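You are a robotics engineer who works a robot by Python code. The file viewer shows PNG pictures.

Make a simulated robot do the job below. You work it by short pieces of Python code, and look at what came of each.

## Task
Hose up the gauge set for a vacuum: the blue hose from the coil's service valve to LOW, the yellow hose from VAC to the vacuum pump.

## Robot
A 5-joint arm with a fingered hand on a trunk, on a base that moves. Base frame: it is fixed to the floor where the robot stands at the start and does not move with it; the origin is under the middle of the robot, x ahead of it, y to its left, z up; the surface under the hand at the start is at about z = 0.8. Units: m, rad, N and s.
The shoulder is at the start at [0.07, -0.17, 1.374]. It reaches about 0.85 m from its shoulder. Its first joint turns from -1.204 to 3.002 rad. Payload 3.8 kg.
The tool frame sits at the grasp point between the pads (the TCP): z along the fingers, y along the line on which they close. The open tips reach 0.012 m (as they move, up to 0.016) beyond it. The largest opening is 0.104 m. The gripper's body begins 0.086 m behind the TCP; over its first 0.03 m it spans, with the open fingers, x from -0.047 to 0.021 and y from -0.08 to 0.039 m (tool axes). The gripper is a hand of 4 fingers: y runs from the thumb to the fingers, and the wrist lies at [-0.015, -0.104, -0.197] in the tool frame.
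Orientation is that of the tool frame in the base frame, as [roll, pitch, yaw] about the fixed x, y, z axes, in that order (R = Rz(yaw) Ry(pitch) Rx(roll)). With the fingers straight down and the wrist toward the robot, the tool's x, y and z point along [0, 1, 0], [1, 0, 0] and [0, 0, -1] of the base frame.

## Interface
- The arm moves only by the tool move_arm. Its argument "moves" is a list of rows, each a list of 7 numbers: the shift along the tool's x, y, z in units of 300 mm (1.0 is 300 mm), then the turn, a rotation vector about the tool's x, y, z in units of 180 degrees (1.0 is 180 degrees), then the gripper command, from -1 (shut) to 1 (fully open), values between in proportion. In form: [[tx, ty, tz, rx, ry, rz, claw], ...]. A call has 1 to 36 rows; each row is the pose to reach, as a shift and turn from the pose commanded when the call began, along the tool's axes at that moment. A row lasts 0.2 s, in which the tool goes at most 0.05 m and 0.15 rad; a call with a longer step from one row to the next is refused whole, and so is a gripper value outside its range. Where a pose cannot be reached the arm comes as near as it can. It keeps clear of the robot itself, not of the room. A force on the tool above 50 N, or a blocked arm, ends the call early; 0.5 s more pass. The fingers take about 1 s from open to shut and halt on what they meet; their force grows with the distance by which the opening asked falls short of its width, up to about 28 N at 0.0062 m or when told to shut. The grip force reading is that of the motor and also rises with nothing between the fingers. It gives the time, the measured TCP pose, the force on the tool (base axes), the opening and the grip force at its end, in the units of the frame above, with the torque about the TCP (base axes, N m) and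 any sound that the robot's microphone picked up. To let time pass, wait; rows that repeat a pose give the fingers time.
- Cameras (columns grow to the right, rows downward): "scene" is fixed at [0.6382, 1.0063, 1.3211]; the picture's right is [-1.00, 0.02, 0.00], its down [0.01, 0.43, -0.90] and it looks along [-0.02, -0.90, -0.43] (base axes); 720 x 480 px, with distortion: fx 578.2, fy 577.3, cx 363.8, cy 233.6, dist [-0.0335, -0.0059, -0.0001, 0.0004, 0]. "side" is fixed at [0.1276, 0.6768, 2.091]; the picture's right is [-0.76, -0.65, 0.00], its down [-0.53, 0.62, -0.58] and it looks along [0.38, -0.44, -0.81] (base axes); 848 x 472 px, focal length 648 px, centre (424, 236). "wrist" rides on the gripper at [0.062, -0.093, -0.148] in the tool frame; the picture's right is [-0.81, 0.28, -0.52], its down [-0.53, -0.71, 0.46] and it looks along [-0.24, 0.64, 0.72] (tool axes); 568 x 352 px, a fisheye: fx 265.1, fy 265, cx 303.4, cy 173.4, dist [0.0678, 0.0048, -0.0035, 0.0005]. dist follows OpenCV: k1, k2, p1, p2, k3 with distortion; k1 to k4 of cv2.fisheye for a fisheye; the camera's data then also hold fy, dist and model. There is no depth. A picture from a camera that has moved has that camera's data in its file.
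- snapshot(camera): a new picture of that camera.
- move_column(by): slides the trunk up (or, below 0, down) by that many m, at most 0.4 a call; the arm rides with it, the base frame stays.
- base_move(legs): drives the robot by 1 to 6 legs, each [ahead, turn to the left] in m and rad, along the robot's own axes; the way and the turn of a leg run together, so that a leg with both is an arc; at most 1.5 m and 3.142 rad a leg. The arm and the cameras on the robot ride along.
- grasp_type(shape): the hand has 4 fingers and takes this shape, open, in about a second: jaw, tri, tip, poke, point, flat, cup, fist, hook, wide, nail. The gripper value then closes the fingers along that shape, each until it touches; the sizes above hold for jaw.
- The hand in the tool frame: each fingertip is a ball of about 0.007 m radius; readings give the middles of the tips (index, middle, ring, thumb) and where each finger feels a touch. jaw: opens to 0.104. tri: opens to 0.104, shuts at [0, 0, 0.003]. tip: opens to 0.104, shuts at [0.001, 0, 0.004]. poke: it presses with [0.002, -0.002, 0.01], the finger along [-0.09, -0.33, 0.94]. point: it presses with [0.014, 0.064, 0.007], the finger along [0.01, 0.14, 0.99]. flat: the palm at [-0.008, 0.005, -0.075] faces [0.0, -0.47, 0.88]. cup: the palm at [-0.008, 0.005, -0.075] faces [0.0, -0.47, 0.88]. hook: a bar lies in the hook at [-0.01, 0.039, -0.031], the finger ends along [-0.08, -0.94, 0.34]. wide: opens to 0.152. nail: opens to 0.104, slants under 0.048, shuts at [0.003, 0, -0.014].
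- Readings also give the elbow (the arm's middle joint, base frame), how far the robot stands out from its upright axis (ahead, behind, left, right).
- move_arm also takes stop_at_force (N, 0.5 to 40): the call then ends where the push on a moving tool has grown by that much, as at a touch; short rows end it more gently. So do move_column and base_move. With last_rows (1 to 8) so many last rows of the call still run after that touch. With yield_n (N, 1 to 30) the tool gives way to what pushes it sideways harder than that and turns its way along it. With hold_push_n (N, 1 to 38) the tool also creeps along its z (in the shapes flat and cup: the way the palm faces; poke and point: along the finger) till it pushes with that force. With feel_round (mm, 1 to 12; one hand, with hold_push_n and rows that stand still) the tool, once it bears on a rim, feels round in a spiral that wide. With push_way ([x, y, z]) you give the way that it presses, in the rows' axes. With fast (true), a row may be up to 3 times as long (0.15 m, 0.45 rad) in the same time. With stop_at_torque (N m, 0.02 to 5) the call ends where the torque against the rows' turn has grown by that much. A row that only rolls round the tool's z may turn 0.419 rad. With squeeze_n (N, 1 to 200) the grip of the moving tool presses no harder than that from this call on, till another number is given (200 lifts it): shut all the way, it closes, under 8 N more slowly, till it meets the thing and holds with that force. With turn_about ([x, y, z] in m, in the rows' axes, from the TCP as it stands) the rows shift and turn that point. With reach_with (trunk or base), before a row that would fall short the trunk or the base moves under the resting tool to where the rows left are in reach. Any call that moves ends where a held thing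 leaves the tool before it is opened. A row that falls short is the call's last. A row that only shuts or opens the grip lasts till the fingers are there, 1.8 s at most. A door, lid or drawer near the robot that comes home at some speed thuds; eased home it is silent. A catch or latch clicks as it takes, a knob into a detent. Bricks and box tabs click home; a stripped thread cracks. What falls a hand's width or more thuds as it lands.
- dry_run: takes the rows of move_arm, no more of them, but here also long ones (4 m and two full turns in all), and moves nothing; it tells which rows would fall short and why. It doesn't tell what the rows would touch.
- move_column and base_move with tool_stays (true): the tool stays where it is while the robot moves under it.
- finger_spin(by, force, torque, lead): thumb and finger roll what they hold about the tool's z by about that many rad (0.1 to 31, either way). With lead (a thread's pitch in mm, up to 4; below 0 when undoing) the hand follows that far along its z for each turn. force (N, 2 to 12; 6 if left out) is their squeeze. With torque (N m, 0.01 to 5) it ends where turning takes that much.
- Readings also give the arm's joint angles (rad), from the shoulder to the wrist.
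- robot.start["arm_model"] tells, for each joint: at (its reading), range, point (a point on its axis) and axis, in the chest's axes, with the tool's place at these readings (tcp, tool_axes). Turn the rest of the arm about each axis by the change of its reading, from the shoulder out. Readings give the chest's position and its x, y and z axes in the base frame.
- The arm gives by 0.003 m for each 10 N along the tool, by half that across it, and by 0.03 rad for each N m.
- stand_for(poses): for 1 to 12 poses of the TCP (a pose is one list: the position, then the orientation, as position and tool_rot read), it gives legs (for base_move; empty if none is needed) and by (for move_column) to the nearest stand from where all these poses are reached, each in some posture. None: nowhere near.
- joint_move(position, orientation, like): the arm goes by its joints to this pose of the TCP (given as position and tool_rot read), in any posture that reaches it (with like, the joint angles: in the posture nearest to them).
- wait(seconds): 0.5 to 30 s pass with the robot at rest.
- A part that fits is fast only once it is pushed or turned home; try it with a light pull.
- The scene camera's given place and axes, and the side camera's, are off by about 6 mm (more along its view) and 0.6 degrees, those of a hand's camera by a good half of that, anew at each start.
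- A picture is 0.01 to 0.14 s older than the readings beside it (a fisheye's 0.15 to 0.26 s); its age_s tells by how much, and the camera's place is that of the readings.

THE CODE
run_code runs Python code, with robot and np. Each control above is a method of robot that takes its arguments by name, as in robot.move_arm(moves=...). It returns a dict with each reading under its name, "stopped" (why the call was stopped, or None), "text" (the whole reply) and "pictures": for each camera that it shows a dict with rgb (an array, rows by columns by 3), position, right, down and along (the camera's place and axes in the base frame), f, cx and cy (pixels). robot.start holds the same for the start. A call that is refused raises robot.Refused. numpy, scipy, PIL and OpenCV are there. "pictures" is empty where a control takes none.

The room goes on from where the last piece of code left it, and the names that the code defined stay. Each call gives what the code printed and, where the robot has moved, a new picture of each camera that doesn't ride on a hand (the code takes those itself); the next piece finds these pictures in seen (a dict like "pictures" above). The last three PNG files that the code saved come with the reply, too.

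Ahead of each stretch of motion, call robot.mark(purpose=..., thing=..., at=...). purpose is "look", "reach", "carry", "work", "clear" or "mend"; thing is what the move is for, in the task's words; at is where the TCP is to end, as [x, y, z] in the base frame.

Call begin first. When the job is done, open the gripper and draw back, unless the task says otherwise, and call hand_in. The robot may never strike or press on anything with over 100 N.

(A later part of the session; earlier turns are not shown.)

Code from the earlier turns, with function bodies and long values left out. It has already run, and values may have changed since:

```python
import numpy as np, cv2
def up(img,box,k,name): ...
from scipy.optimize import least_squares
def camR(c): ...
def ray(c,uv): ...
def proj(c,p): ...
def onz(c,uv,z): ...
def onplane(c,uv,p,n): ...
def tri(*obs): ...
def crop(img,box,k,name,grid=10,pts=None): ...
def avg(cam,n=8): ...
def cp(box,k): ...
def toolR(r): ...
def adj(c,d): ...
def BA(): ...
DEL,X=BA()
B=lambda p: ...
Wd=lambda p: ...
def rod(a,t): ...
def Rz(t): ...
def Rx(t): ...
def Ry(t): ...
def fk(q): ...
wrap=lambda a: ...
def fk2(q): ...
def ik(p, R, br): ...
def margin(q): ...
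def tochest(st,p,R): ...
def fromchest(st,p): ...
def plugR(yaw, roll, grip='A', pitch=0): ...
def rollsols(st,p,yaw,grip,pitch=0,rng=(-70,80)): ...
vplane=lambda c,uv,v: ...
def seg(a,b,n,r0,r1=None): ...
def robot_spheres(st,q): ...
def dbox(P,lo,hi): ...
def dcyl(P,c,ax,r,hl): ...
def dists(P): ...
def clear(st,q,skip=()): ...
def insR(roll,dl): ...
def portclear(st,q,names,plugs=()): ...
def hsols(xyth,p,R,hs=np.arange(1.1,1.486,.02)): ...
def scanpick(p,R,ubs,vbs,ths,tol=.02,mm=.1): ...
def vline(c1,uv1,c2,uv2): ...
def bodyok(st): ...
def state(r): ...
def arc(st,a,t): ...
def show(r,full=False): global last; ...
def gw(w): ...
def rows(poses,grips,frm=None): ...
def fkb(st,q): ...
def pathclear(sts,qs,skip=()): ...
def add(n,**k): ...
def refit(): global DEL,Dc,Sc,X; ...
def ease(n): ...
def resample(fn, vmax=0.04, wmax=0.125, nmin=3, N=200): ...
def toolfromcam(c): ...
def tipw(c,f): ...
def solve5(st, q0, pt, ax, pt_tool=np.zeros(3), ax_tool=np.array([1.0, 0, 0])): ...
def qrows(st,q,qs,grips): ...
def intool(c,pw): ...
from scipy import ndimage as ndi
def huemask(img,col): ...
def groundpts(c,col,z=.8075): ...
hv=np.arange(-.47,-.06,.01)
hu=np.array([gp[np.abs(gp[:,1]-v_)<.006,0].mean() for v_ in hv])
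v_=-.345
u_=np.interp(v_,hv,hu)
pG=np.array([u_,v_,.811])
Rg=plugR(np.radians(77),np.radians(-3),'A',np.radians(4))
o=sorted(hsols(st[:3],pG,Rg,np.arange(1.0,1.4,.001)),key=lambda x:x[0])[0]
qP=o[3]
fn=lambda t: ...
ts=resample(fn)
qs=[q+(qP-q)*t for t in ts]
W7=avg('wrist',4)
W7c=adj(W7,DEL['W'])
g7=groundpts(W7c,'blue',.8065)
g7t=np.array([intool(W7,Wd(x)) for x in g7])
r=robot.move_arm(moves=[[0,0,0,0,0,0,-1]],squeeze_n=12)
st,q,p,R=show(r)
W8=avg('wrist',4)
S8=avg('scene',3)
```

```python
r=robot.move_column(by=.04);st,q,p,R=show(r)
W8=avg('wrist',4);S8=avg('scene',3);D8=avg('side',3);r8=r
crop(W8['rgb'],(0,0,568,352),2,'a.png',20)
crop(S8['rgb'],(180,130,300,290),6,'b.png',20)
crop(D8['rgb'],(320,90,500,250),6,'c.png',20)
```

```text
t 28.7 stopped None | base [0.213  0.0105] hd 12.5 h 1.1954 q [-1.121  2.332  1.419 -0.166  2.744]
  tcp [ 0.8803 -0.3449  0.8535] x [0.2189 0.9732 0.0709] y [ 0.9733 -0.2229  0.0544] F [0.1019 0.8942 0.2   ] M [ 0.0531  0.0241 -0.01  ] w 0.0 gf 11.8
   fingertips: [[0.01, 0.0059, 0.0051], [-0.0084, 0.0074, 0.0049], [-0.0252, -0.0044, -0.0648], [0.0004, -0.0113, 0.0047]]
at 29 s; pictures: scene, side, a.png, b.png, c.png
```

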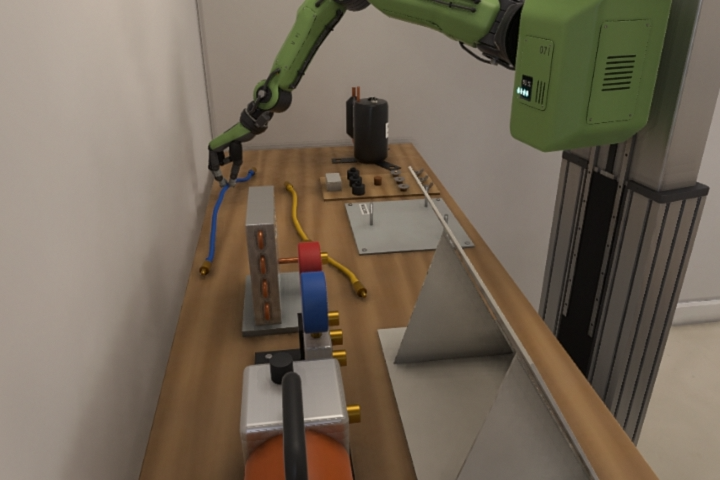

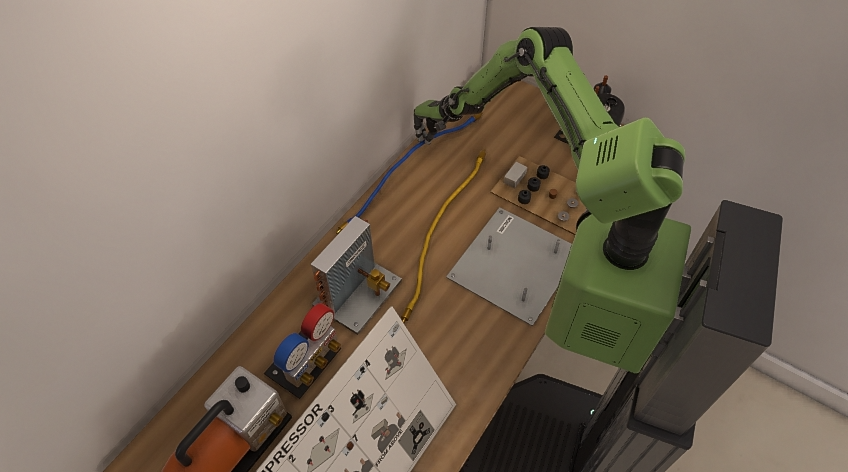

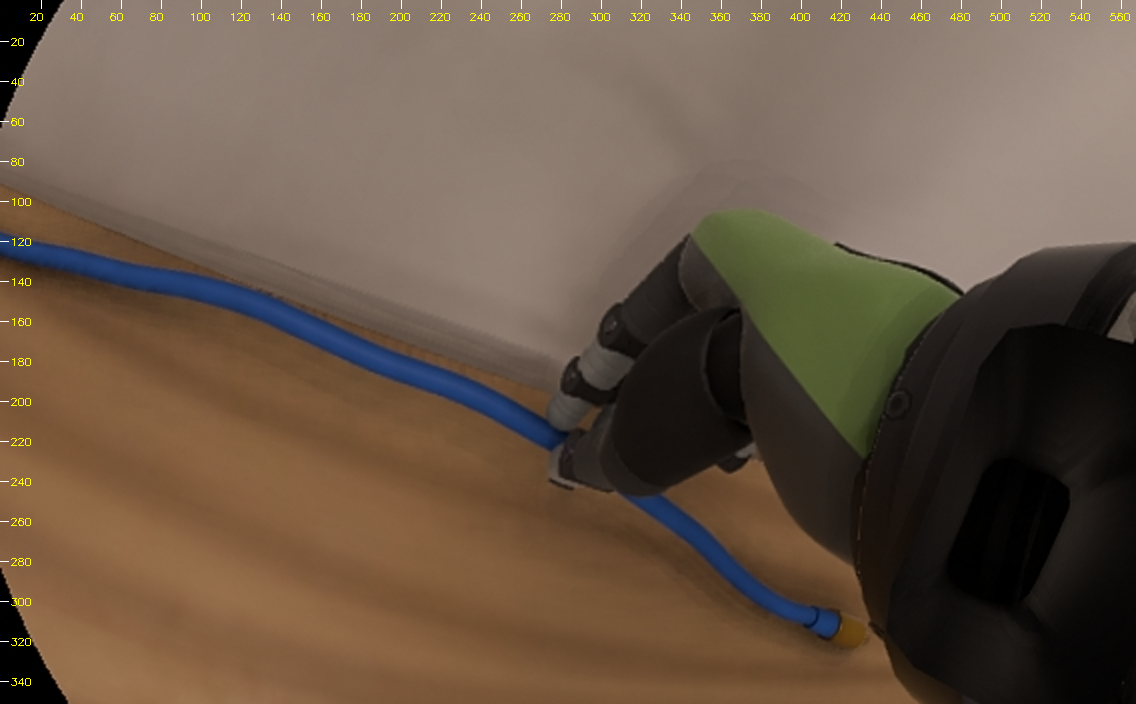

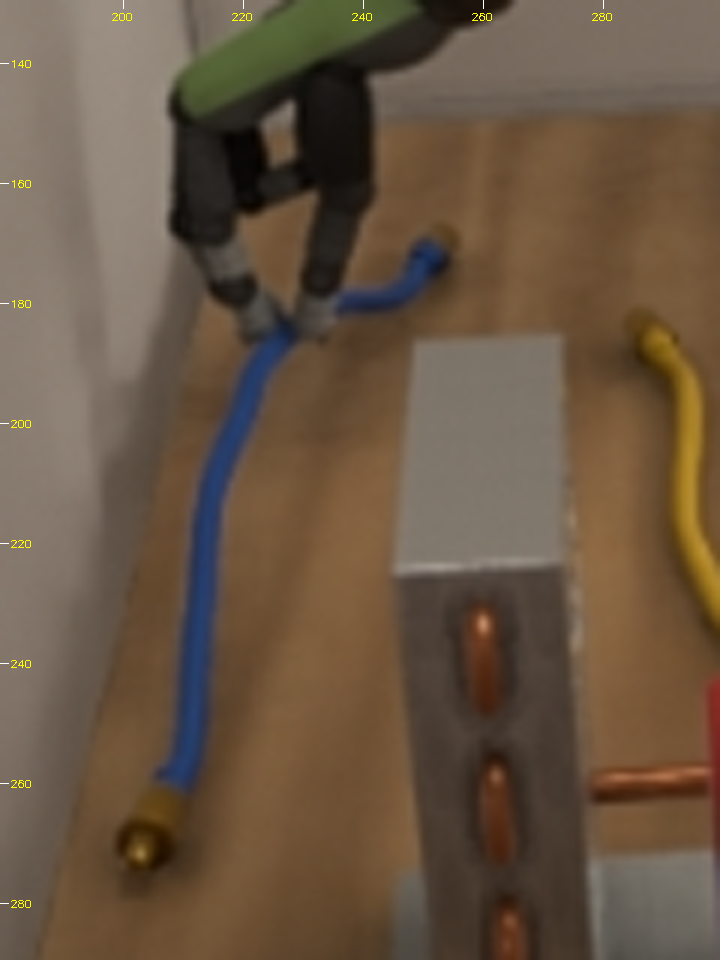

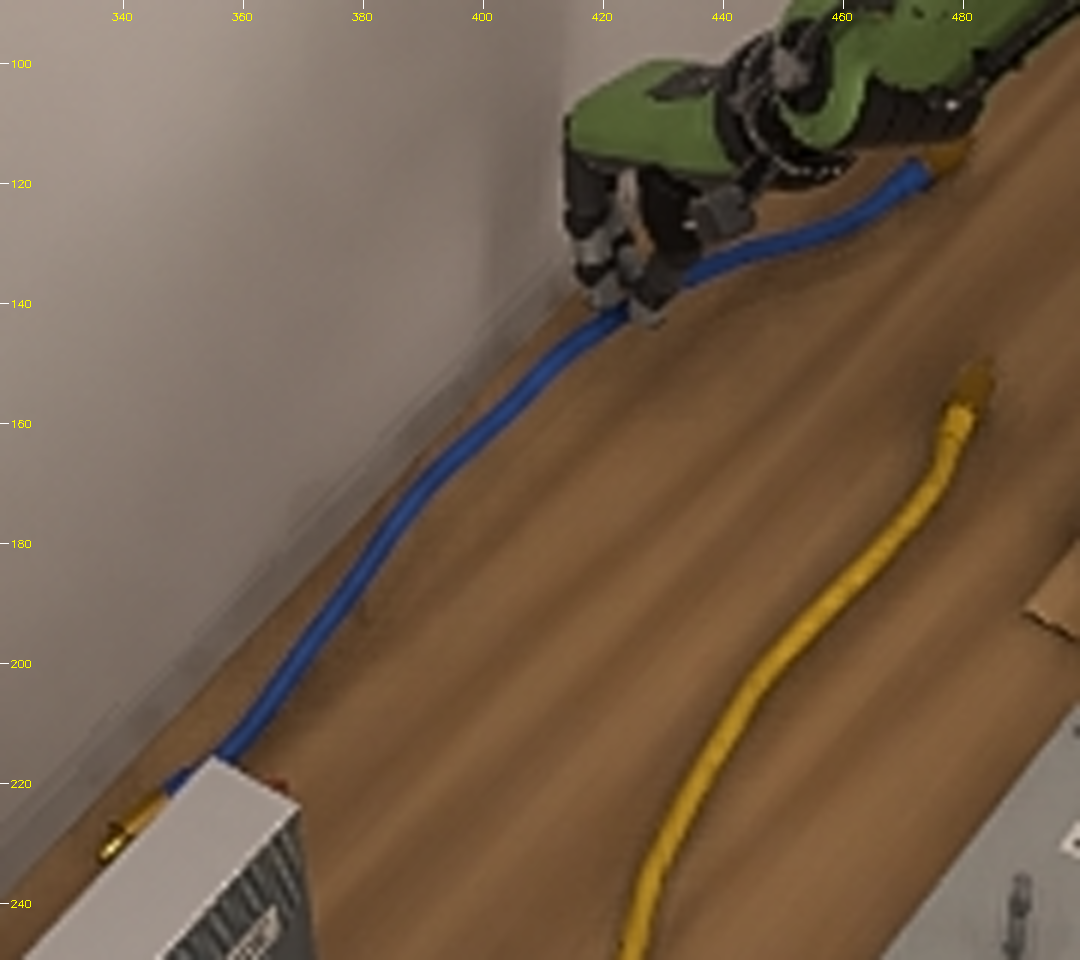

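```python
from skimage.morphology import skeletonize if False else None
```

```text
Traceback (most recent call last):
  File "code36", line 2
    from skimage.morphology import skeletonize if False else None
                                               ^^
SyntaxError: invalid syntax
at 29 s; pictures: none, as the robot has not moved
```

```python
from scipy.spatial import cKDTree
from scipy.interpolate import CubicSpline
def ridge(c,col,box=None):
    m=huemask(c['rgb'],col)
    if box is not None:
        mm=np.zeros_like(m);mm[box[1]:box[3],box[0]:box[2]]=1;m&=mm
    vv,uu=np.nonzero(m);pts=np.c_[uu,vv].astype(float);T=cKDTree(pts);dt=ndi.distance_transform_edt(m);rad=max(3,2.2*np.percentile(dt[m],90))
    return np.array([pts[i].mean(0) for i in T.query_ball_point(pts[::2],rad)])
cs8=[adj(S8,DEL['S']),adj(D8,DEL['D']),adj(W8,DEL['W'])]
rid=[ridge(cs8[0],'blue',(180,150,290,290)),ridge(cs8[1],'blue',(330,100,500,240)),ridge(cs8[2],'blue')]
kv=np.linspace(-.52,-.01,11);vv_=np.linspace(-.52,-.01,500)
def curve(x): return np.c_[CubicSpline(kv,x[:11])(vv_),vv_,CubicSpline(kv,x[11:])(vv_)]
def res(x):
    C=Wd(curve(x));out=[]
    for c,rd,wt in zip(cs8,rid,(1,1,.4)):
        d,_=cKDTree(proj(c,C)).query(rd);out.append(d*wt)
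    return np.r_[np.concatenate(out),np.diff(x[11:],2)*30,np.diff(x[:11],2)*30]
x0=np.r_[np.interp(kv,hv,hu),.807+.035*np.exp(-((kv+.33)/.15)**2)]
o=least_squares(res,x0,x_scale=.01,loss='soft_l1',diff_step=1e-4);print(np.c_[kv,o.x[:11],o.x[11:]],np.abs(o.fun).mean())
print('N tip',B(tri((cs8[0],(203.3,271.7)),(cs8[1],(337,231.5)))[0]))
```

```text
[[-0.52    0.8256  0.8399]
 [-0.469   0.8458  0.8088]
 [-0.418   0.8601  0.8264]
 [-0.367   0.8726  0.8396]
 [-0.316   0.8921  0.8337]
 [-0.265   0.8738  0.8682]
 [-0.214   0.8857  0.8528]
 [-0.163   0.8898  0.8335]
 [-0.112   0.8893  0.8222]
 [-0.061   0.8891  0.8117]
 [-0.01    0.898   0.8422]] 0.25762610461855956
N tip [0.896  0.0046 0.816 ]
at 29 s; pictures: none, as the robot has not moved
```

```python
r=robot.move_column(by=.065);st,q,p,R=show(r)
W9=avg('wrist',4);S9=avg('scene',3);D9=avg('side',3);r9=r
crop(W9['rgb'],(0,0,568,352),2,'a.png',20)
crop(S9['rgb'],(180,110,300,290),6,'b.png',20)
crop(D9['rgb'],(320,70,500,250),6,'c.png',20)
```

```text
t 30.0 stopped None | base [0.2122 0.01  ] hd 12.5 h 1.2615 q [-1.127  2.335  1.417 -0.168  2.749]
  tcp [ 0.8786 -0.3444  0.918 ] x [0.2218 0.9726 0.0699] y [ 0.9727 -0.2258  0.0544] F [-0.5194 -0.1421 -1.1   ] M [ 0.0298 -0.0034  0.03  ] w 0.0 gf 11.7
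   fingertips: [[0.01, 0.0059, 0.0051], [-0.0079, 0.0074, 0.0044], [-0.0242, -0.0053, -0.0659], [0.0004, -0.0113, 0.0047]]
at 31 s; pictures: scene, side, a.png, b.png, c.png
```

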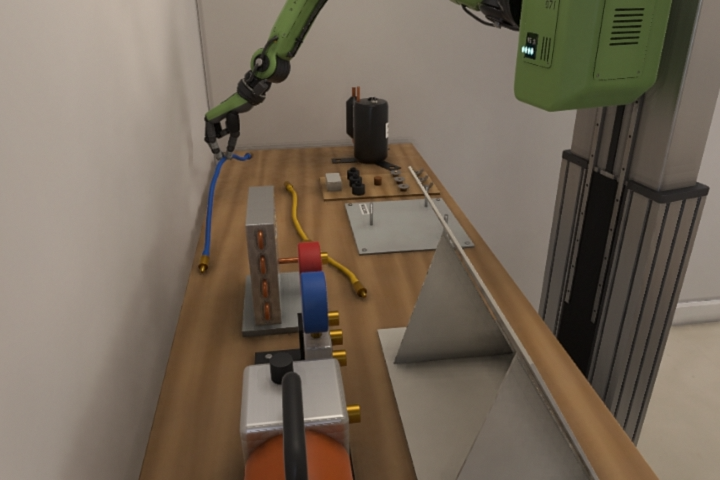

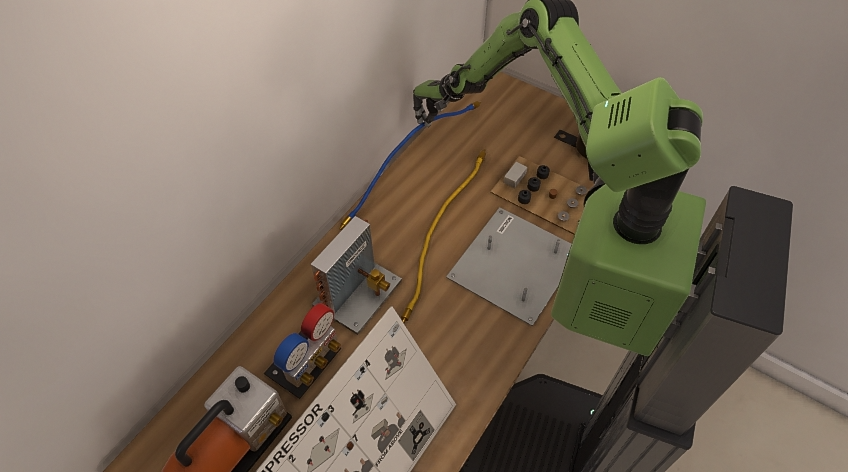

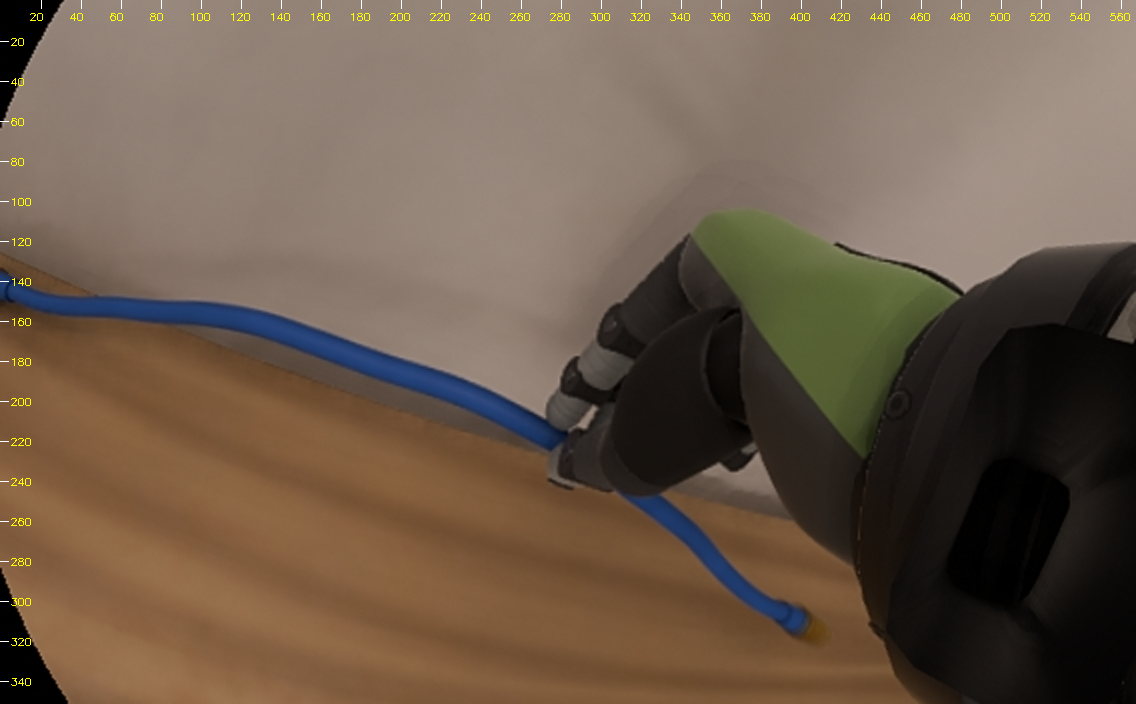

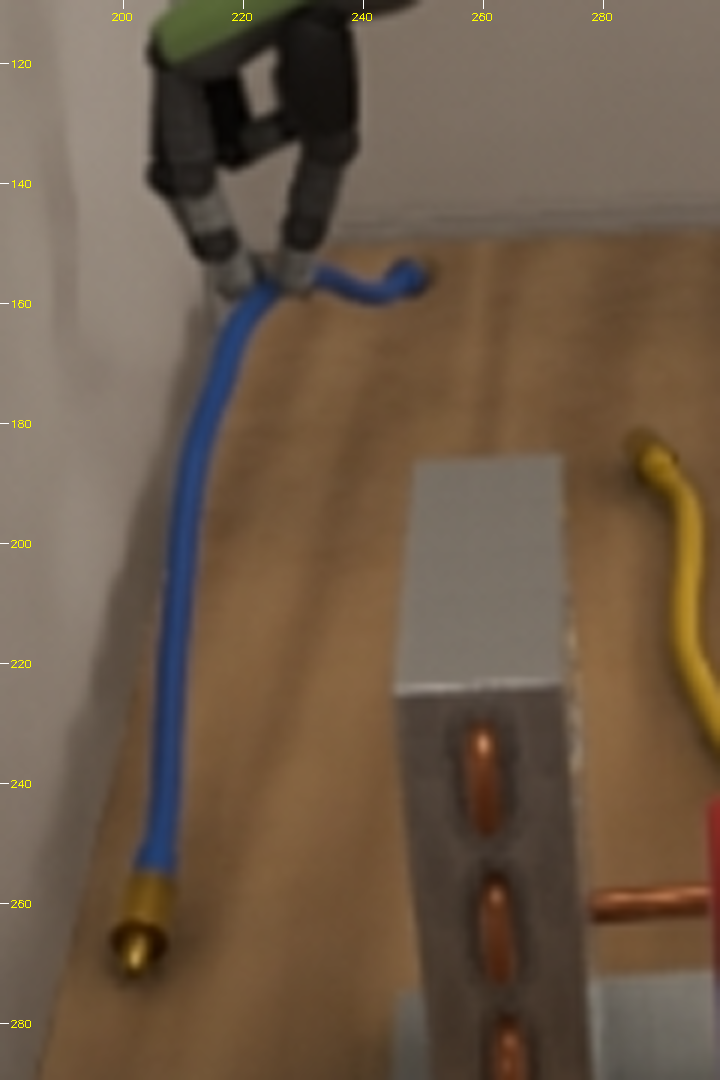

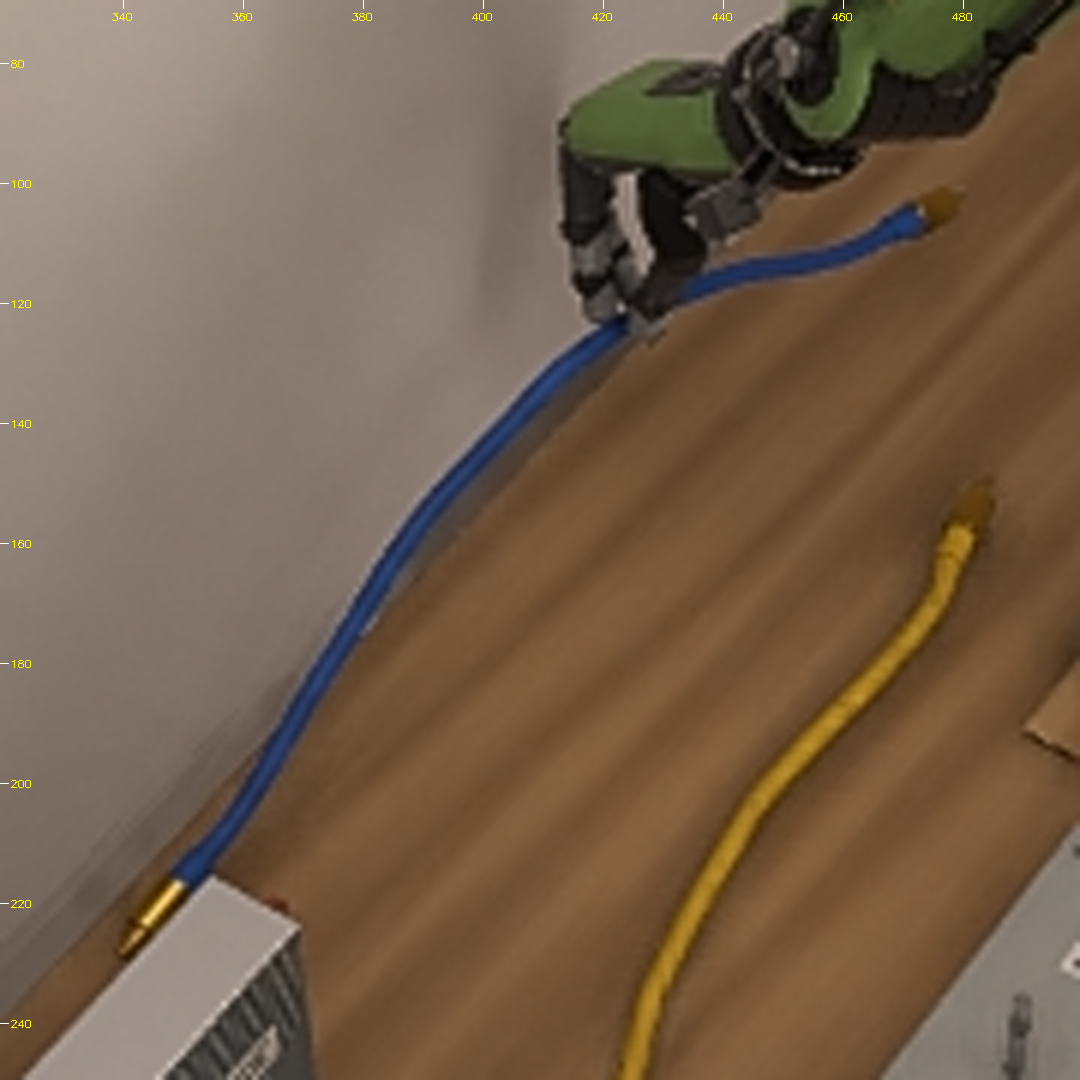

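```python
rs=[robot.snapshot(camera='scene') for i in range(4)]
for x in rs: print({k:v for k,v in x.items() if k not in('pictures','text')})
print(rs[0]['text'])
cs9=[adj(S9,DEL['S']),adj(D9,DEL['D']),adj(W9,DEL['W'])]
print('F bb',[(B(a_),e_) for a_,e_ in [tri((cs9[1],(473,105.3)),(cs9[2],(403.5,311.5)))]],'F tip',[(B(a_),e_) for a_,e_ in [tri((cs9[1],(479.8,102.3)),(cs9[2],(413,320)))]])
print('N tip',B(onz(cs9[0],(201.7,269.7),.8055)),B(onz(cs9[1],(339.7,228),.8055)))
```

```text
{'stopped': None, 'taken': ''}
{'stopped': None, 'taken': ''}
{'stopped': None, 'taken': ''}
{'stopped': None, 'taken': ''}
taken
F bb [(array([ 0.8418, -0.5281,  0.8448]), [0.0015, 0.0015])] F tip [(array([ 0.8336, -0.5509,  0.8408]), [0.0001, 0.0001])]
N tip [ 0.9018 -0.0212  0.8055] [ 0.9041 -0.0132  0.8055]
at 31 s; pictures: none, as the robot has not moved
```

```python
r=robot.wait(seconds=1.0);print(r['text']);st,q,p,R=show(r)
pm,Rm=fkb(st,q)
for du,dv,dyaw in((-.06,-.03,0),(-.06,-.03,4),(-.07,-.04,4),(-.075,-.02,0)):
    Rg=Rz(np.radians(dyaw))@Rm;pg=pm+[du,dv,0]
    o=sorted(hsols(st[:3],pg,Rg,np.arange(1.0,1.48,.001)),key=lambda x:x[0])[0];print(du,dv,dyaw,o,fkb(st,o[3])[0])
```

```text
t: 31.7
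position: [0.9133, -0.2429, 0.9196]
tool_rot: [3.086, -0.071, 1.459]
force: [-0.9, 0.1, -1.4]
mean force: [-0.04, 0.32, -0.88]
moment: [0.04, 0.01, 0.02]
gripper_width: 0.0
gripper_force: 12.5
shape: tri
fingertips: [[0.01, 0.0059, 0.0051], [-0.0079, 0.0074, 0.0044], [-0.0242, -0.0053, -0.0659], [0.0004, -0.0113, 0.0047]]
joint angles: [-1.127, 2.335, 0.0, 1.417, 0.0, -0.168, 2.749]
elbow: [0.6252, -0.2601, 1.3368]
trunk travel left (down, up): [-0.715, 0.225]
robot x, y, heading: [0.2115, 0.0327, 0.331]
stands out: [0.615, 0.272, 0.309, 0.549]
chest position: [0.2095, 0.0343, 1.2615]
chest axes: [[0.9458, 0.3248, -0.0002], [-0.3248, 0.9458, 0.0004], [0.0003, -0.0003, 1.0]]
t 31.7 stopped None | base [0.212  0.0104] hd 12.5 h 1.2615 q [-1.127  2.335  1.417 -0.168  2.749]
  tcp [ 0.8799 -0.3447  0.9196] x [0.2228 0.9723 0.0709] y [ 0.9724 -0.2268  0.0554] F [-0.8829  0.2012 -1.4   ] M [0.0409 0.0054 0.02  ] w 0.0 gf 12.5
   mean force: [-0.04, 0.32, -0.88]
   fingertips: [[0.01, 0.0059, 0.0051], [-0.0079, 0.0074, 0.0044], [-0.0242, -0.0053, -0.0659], [0.0004, -0.0113, 0.0047]]
-0.06 -0.03 0 (np.float64(0.0015816470117748541), np.float64(1.2829999999999688), 1, array([-1.0467,  2.1214,  1.5734, -0.2749,  2.5263])) [ 0.8186 -0.3754  0.897 ]
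-0.06 -0.03 4 (np.float64(0.0015182845277527406), np.float64(1.27199999999997), 1, array([-0.993 ,  2.0816,  1.5705, -0.2132,  2.4232])) [ 0.8191 -0.3749  0.9083]
-0.07 -0.04 4 (np.float64(0.00045615214241125654), np.float64(1.2779999999999694), 1, array([-0.9835,  2.0331,  1.5736, -0.2119,  2.374 ])) [ 0.8088 -0.3852  0.9021]
-0.075 -0.02 0 (np.float64(0.00039836306259678723), np.float64(1.289999999999968), 1, array([-1.0382,  2.0994,  1.6434, -0.3404,  2.5031])) [ 0.8038 -0.3652  0.8901]
at 32 s; pictures: scene, side
```

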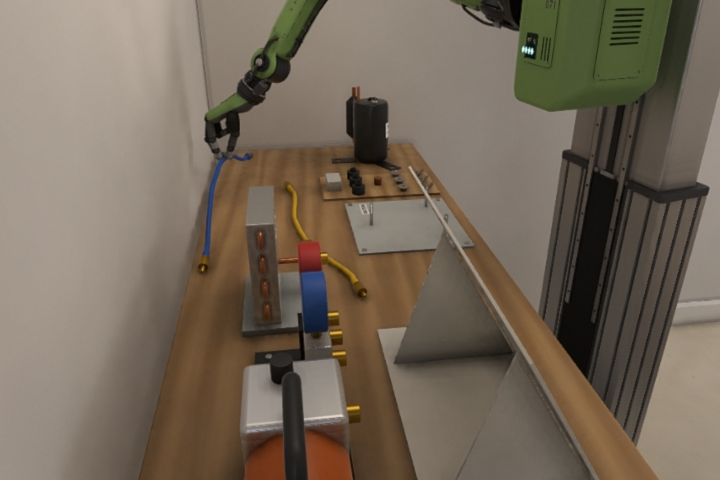

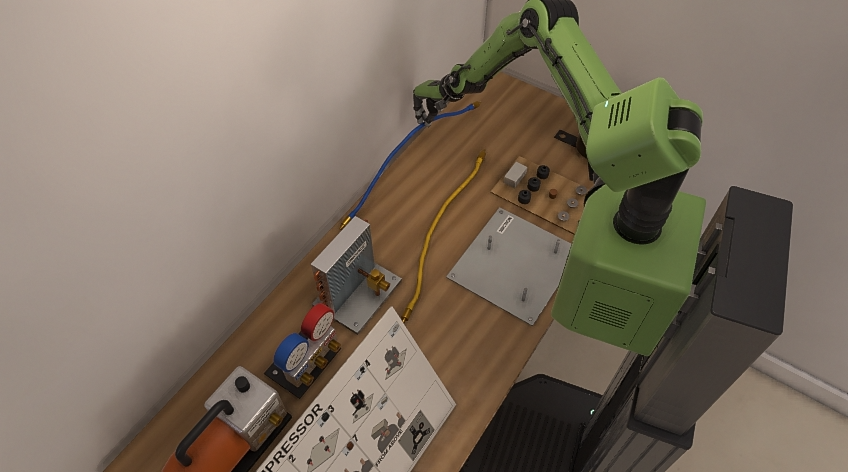

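```python
Rg=Rz(np.radians(4))@Rm;pg=pm+[-.07,-.04,0]
o=sorted(hsols(st[:3],pg,Rg,np.arange(1.0,1.48,.0005)),key=lambda x:x[0])[0];qP=o[3]
fn=lambda t:fkb(st,q+(qP-q)*t);ts=resample(fn,.02,.06);qs=[q+(qP-q)*t for t in ts]
r=robot.move_arm(moves=qrows(st,q,qs,-1));st,q,p,R=show(r)
r=robot.move_column(by=float(.8175-p[2]));st,q,p,R=show(r)
S10=avg('scene',3);D10=avg('side',3);W10=avg('wrist',3)
crop(W10['rgb'],(0,0,568,352),2,'a.png',20)
crop(D10['rgb'],(320,70,520,270),5,'c.png',20)
```

```text
t 33.5 stopped None | base [0.2121 0.0105] hd 12.5 h 1.2615 q [-0.983  2.032  1.573 -0.209  2.374]
  tcp [ 0.8089 -0.3847  0.9019] x [0.1562 0.985  0.0729] y [ 0.9856 -0.1602  0.0534] F [-0.5333 -1.147  -1.    ] M [ 0.0363 -0.0343 -0.04  ] w 0.0 gf 12.2
   fingertips: [[0.0078, 0.0061, 0.0058], [-0.0084, 0.0057, 0.0036], [-0.0242, -0.0053, -0.0659], [-0.0002, -0.0117, 0.004]]
   joints allow a turn about the tool's z of: [0.0, 0.0]
t 35.1 stopped None | base [0.2118 0.0101] hd 12.5 h 1.1782 q [-0.988  2.037  1.571 -0.209  2.377]
  tcp [ 0.8089 -0.3863  0.8183] x [0.1543 0.9857 0.0679] y [ 0.9862 -0.1578  0.0505] F [-0.8175 -0.1082  0.2   ] M [-0.0596  0.0068  0.01  ] w 0.0 gf 12.4
   fingertips: [[0.0106, 0.0045, 0.0051], [-0.0085, 0.0049, 0.004], [-0.0242, -0.0053, -0.0659], [-0.0002, -0.0117, 0.004]]
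at 35 s; pictures: scene, side, a.png, c.png
```

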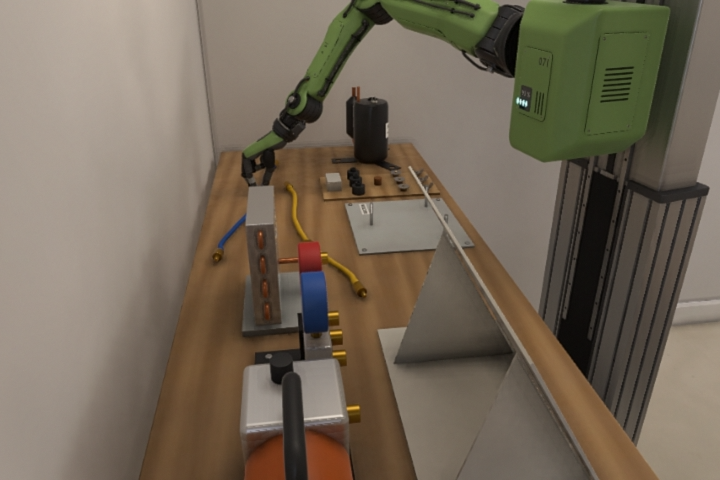

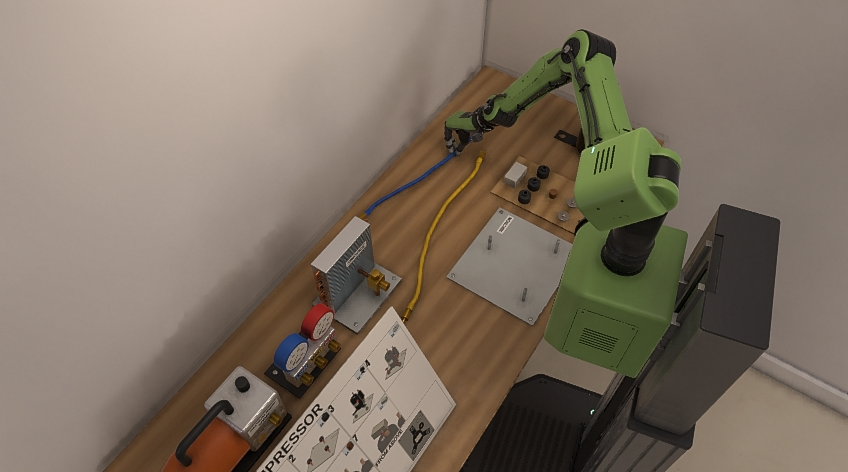

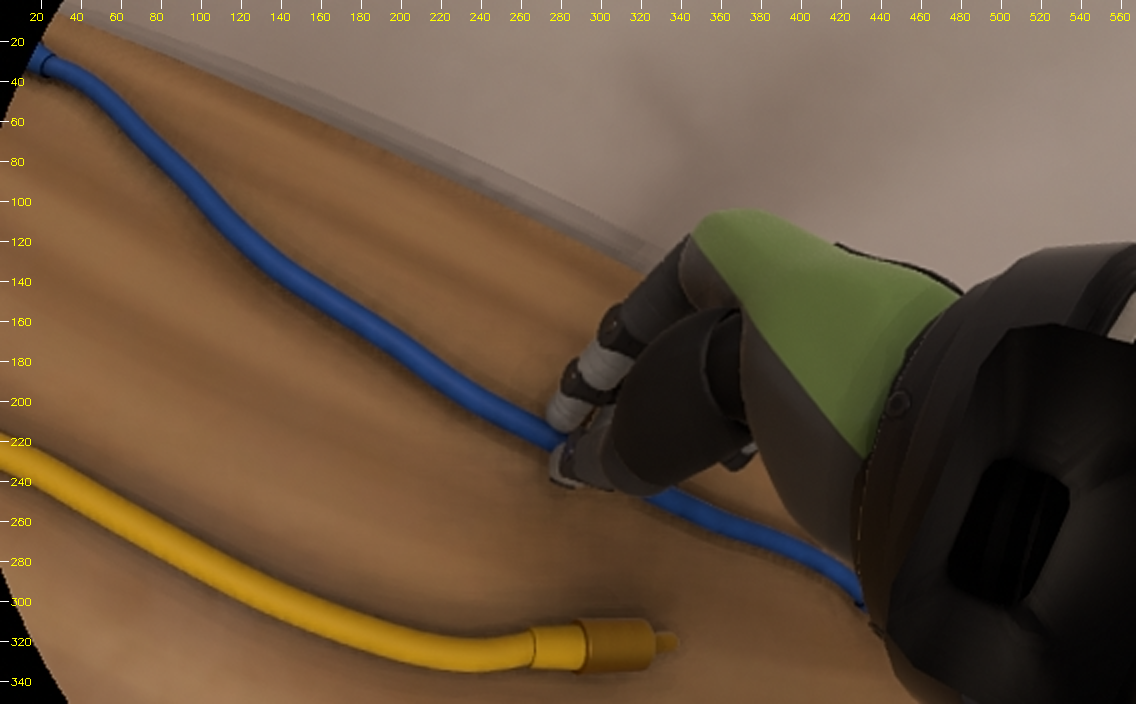

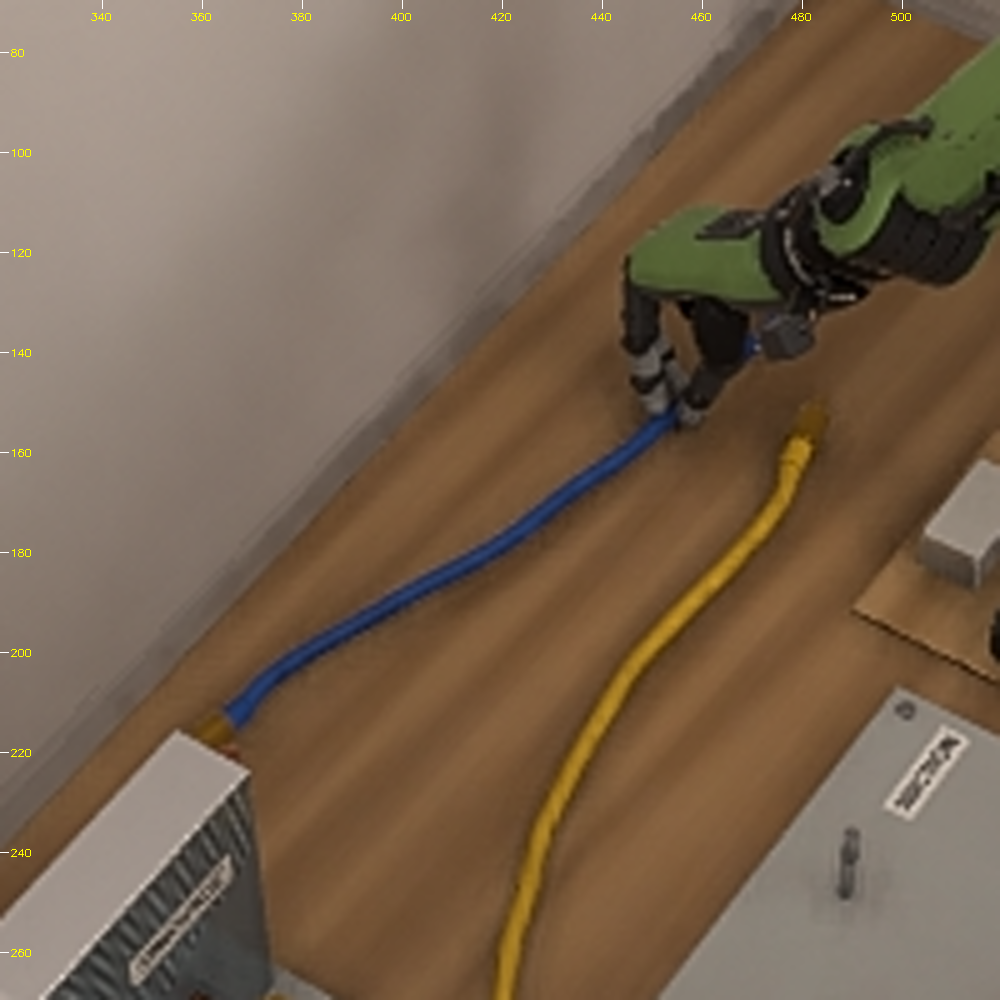

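```python
W10c=adj(W10,DEL['W']);S10c=adj(S10,DEL['S'])
print('N',[B(onz(S10c,uv,.8105)) for uv in[(216,259.5),(220.5,249.5)]],B(onz(W10c,(22,32),.8105)))
crop(W10['rgb'],(250,295,350,350),12,'a.png',10)
crop(S10['rgb'],(195,205,255,275),12,'b.png',10)
pm,Rm=fkb(st,q)
for d,dy in(([-.025,-.065,.004],6),([-.025,-.065,.004],10),([-.035,-.06,.004],8),([-.02,-.06,.004],4)):
    q1=solve5(st,q,pm+d,Rz(np.radians(dy))@Rm[:,0]);print(d,dy,q1,fkb(st,q1)[1][:,1],pathclear([st],[q1]))
```

```text
N [array([ 0.8781, -0.0474,  0.8105]), array([ 0.8731, -0.087 ,  0.8105])] [ 0.8774 -0.0935  0.8105]
Traceback (most recent call last):
  File "code42", line 8, in <module>
    q1=solve5(st,q,pm+d,Rz(np.radians(dy))@Rm[:,0]);print(d,dy,q1,fkb(st,q1)[1][:,1],pathclear([st],[q1]))
  File "code27", line 6, in solve5
    o=least_squares(res,q0,xtol=1e-12,ftol=1e-12);assert o.cost<1e-8,o.cost
                                                         ^^^^^^^^^^^
AssertionError: 0.0005460070157078258
at 35 s; pictures: a.png, b.png
```

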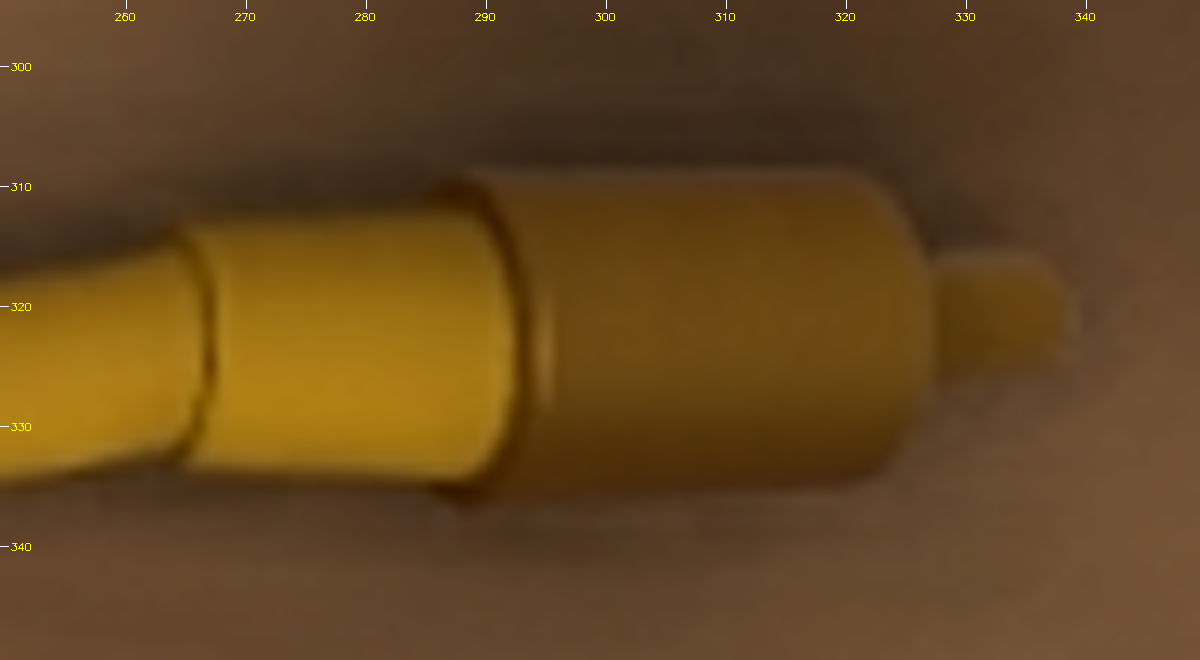

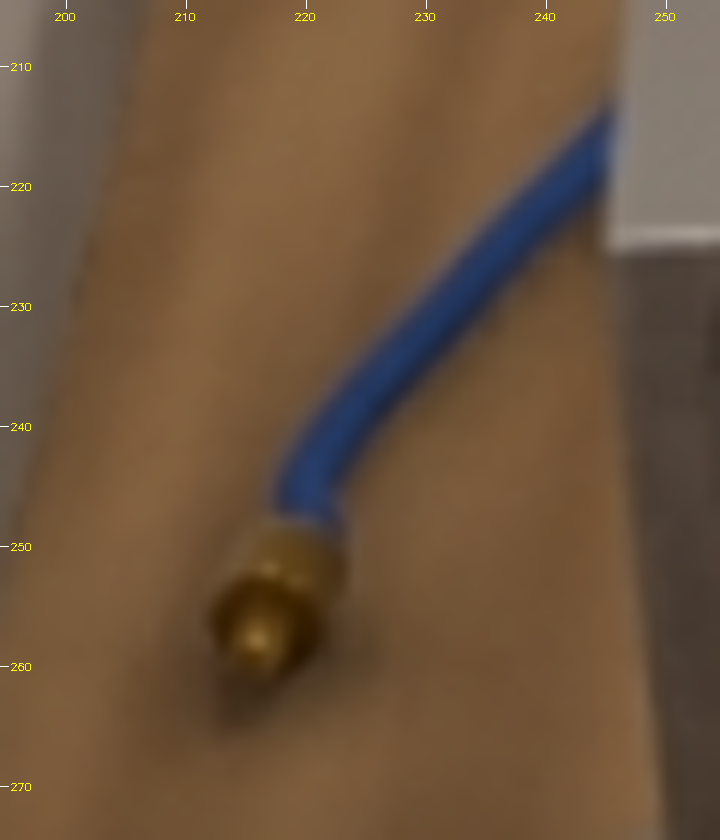

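```python
pts=[(264.3,323.5),(288,323),(321,321.7),(336.5,320.3)]
pp=[onz(W10c,uv,.8105) for uv in pts];print([B(x) for x in pp],np.linalg.norm(np.diff(pp,axis=0),axis=1))
ang=lambda c,a,b:np.arccos(ray(c,a)[1]@ray(c,b)[1])
for nm,a_,b_,pt in(('boot',(276,312.7),(276,334.2),(276,323.4)),('body',(305,308.7),(305,335.8),(305,322.2)),('nose',(332,315.3),(332,325.8),(332,320.5))): print(nm,ang(W10c,a_,b_)*np.linalg.norm(onz(W10c,pt,.8105)-W10c['position']))
for du,dv,dyaw,dr in((-.02,-.06,0,0),(-.02,-.06,5,0),(-.02,-.06,8,0),(-.03,-.06,8,0),(-.02,-.06,8,-3),(-.02,-.06,12,0)):
    Rg=Rz(np.radians(dyaw))@Rm@Rx(np.radians(dr));pg=pm+[du,dv,0]
    o=sorted(hsols(st[:3],pg,Rg,np.arange(1.0,1.48,.001)),key=lambda x:x[0])[0];print(du,dv,dyaw,dr,round(o[0],4),o[3],fkb(st,o[3])[0],pathclear([st],[o[3]]))
```

```text
[array([ 0.7372, -0.3801,  0.8105]), array([ 0.7406, -0.3954,  0.8105]), array([ 0.7457, -0.419 ,  0.8105]), array([ 0.7486, -0.4313,  0.8105])] [0.0157 0.0242 0.0126]
boot 0.01315003682132267
body 0.017493141766606
nose 0.007185885457501069
-0.02 -0.06 0 0 0.0031 [-0.9573  1.8832  1.4485 -0.0746  2.2207] [ 0.7878 -0.4458  0.8077] {'comp': 0.035, 'parts': 0.077}
-0.02 -0.06 5 0 0.0003 [-0.9208  1.8575  1.4216  0.0125  2.1226] [ 0.7884 -0.4454  0.8151] {'comp': 0.027, 'parts': 0.078}
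-0.02 -0.06 8 0 0.0007 [-0.9046  1.8474  1.4028  0.0666  2.0706] [ 0.7885 -0.4454  0.8192] {'comp': 0.023, 'parts': 0.08}
-0.03 -0.06 8 0 0.0026 [-0.8992  1.8139  1.4242  0.0465  2.0368] [ 0.7788 -0.4452  0.8104] {'comp': 0.02, 'parts': 0.068}
-0.02 -0.06 8 -3 0.0032 [-0.8538  1.7887  1.4349  0.0234  2.0071] [ 0.7878 -0.4457  0.8207] {'comp': 0.021, 'parts': 0.077}
-0.02 -0.06 12 0 0.0037 [-0.8921  1.8411  1.3744  0.1404  2.0099] [ 0.7877 -0.4458  0.8237] {'comp': 0.018}
at 35 s; pictures: none, as the robot has not moved
```

```python
Rg=Rz(np.radians(8))@Rm;pg=pm+[-.02,-.06,0]
qP=sorted(hsols(st[:3],pg,Rg,np.arange(1.0,1.48,.0005)),key=lambda x:x[0])[0][3]
fn=lambda t:fkb(st,q+(qP-q)*t);ts=resample(fn,.02,.06);qs=[q+(qP-q)*t for t in ts];print([fkb(st,x)[0][2].round(4) for x in qs])
r=robot.move_arm(moves=qrows(st,q,qs,-1));st,q,p,R=show(r)
S10=avg('scene',3);S10c=adj(S10,DEL['S'])
r=robot.move_arm(moves=[[0,0,0,0,0,0,gw(.03)]]*2,squeeze_n=200);st,q,p,R=show(r)
r=robot.move_column(by=.2);st,q,p,R=show(r)
S11=avg('scene',3);D11=avg('side',3);W11=avg('wrist',4)
crop(W11['rgb'],(0,0,568,352),2,'a.png',20)
crop(S11['rgb'],(195,195,265,265),12,'b.png',10)
crop(D11['rgb'],(350,170,420,240),12,'c.png',10)
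```

```text
[np.float64(0.8183), np.float64(0.819), np.float64(0.8195), np.float64(0.8196), np.float64(0.8193), np.float64(0.8192)]
t 36.7 stopped None | base [0.2142 0.0106] hd 12.5 h 1.1780 q [-0.904  1.843  1.41   0.058  2.065]
  tcp [ 0.788  -0.4448  0.8183] x [0.0132 0.9978 0.065 ] y [ 0.9985 -0.0166  0.0525] F [ 0.156   0.4855 -1.1   ] M [-0.0585  0.0167  0.01  ] w 0.0 gf 11.6
   fingertips: [[0.0106, 0.0045, 0.0051], [-0.0085, 0.0049, 0.004], [-0.0242, -0.0053, -0.0659], [-0.0002, -0.0117, 0.004]]
   joints allow a turn about the tool's z of: [0.0, 0.0]
t 37.9 stopped None | base [0.2141 0.0105] hd 12.5 h 1.1780 q [-0.904  1.843  1.408  0.059  2.066]
  tcp [ 0.7882 -0.4447  0.8185] x [0.0172 0.9977 0.066 ] y [ 0.9985 -0.0206  0.0505] F [-0.0226 -0.1987  0.5   ] M [-0.0023 -0.0199 -0.01  ] w 0.0315 gf 0.1
   mean force: [0.12, -0.27, -0.03]
   fingertips: [[0.0094, 0.0224, 0.004], [-0.0078, 0.0223, 0.0041], [-0.0254, -0.0068, -0.0551], [-0.0005, -0.0227, 0.0031]]
   joints allow a turn about the tool's z of: [0.0, 0.0]
t 40.8 stopped None | base [0.2121 0.0083] hd 12.5 h 1.3778 q [-0.902  1.843  1.407  0.065  2.065]
  tcp [ 0.7883 -0.4457  1.0176] x [0.0152 0.9976 0.0679] y [ 0.9985 -0.0187  0.0515] F [0.0226 0.1987 0.    ] M [0.0011 0.0099 0.    ] w 0.0315 gf 0.1
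   fingertips: [[0.0094, 0.0224, 0.004], [-0.0078, 0.0223, 0.0041], [-0.0254, -0.0068, -0.0551], [-0.0005, -0.0227, 0.0031]]
at 41 s; pictures: scene, side, a.png, b.png, c.png
```

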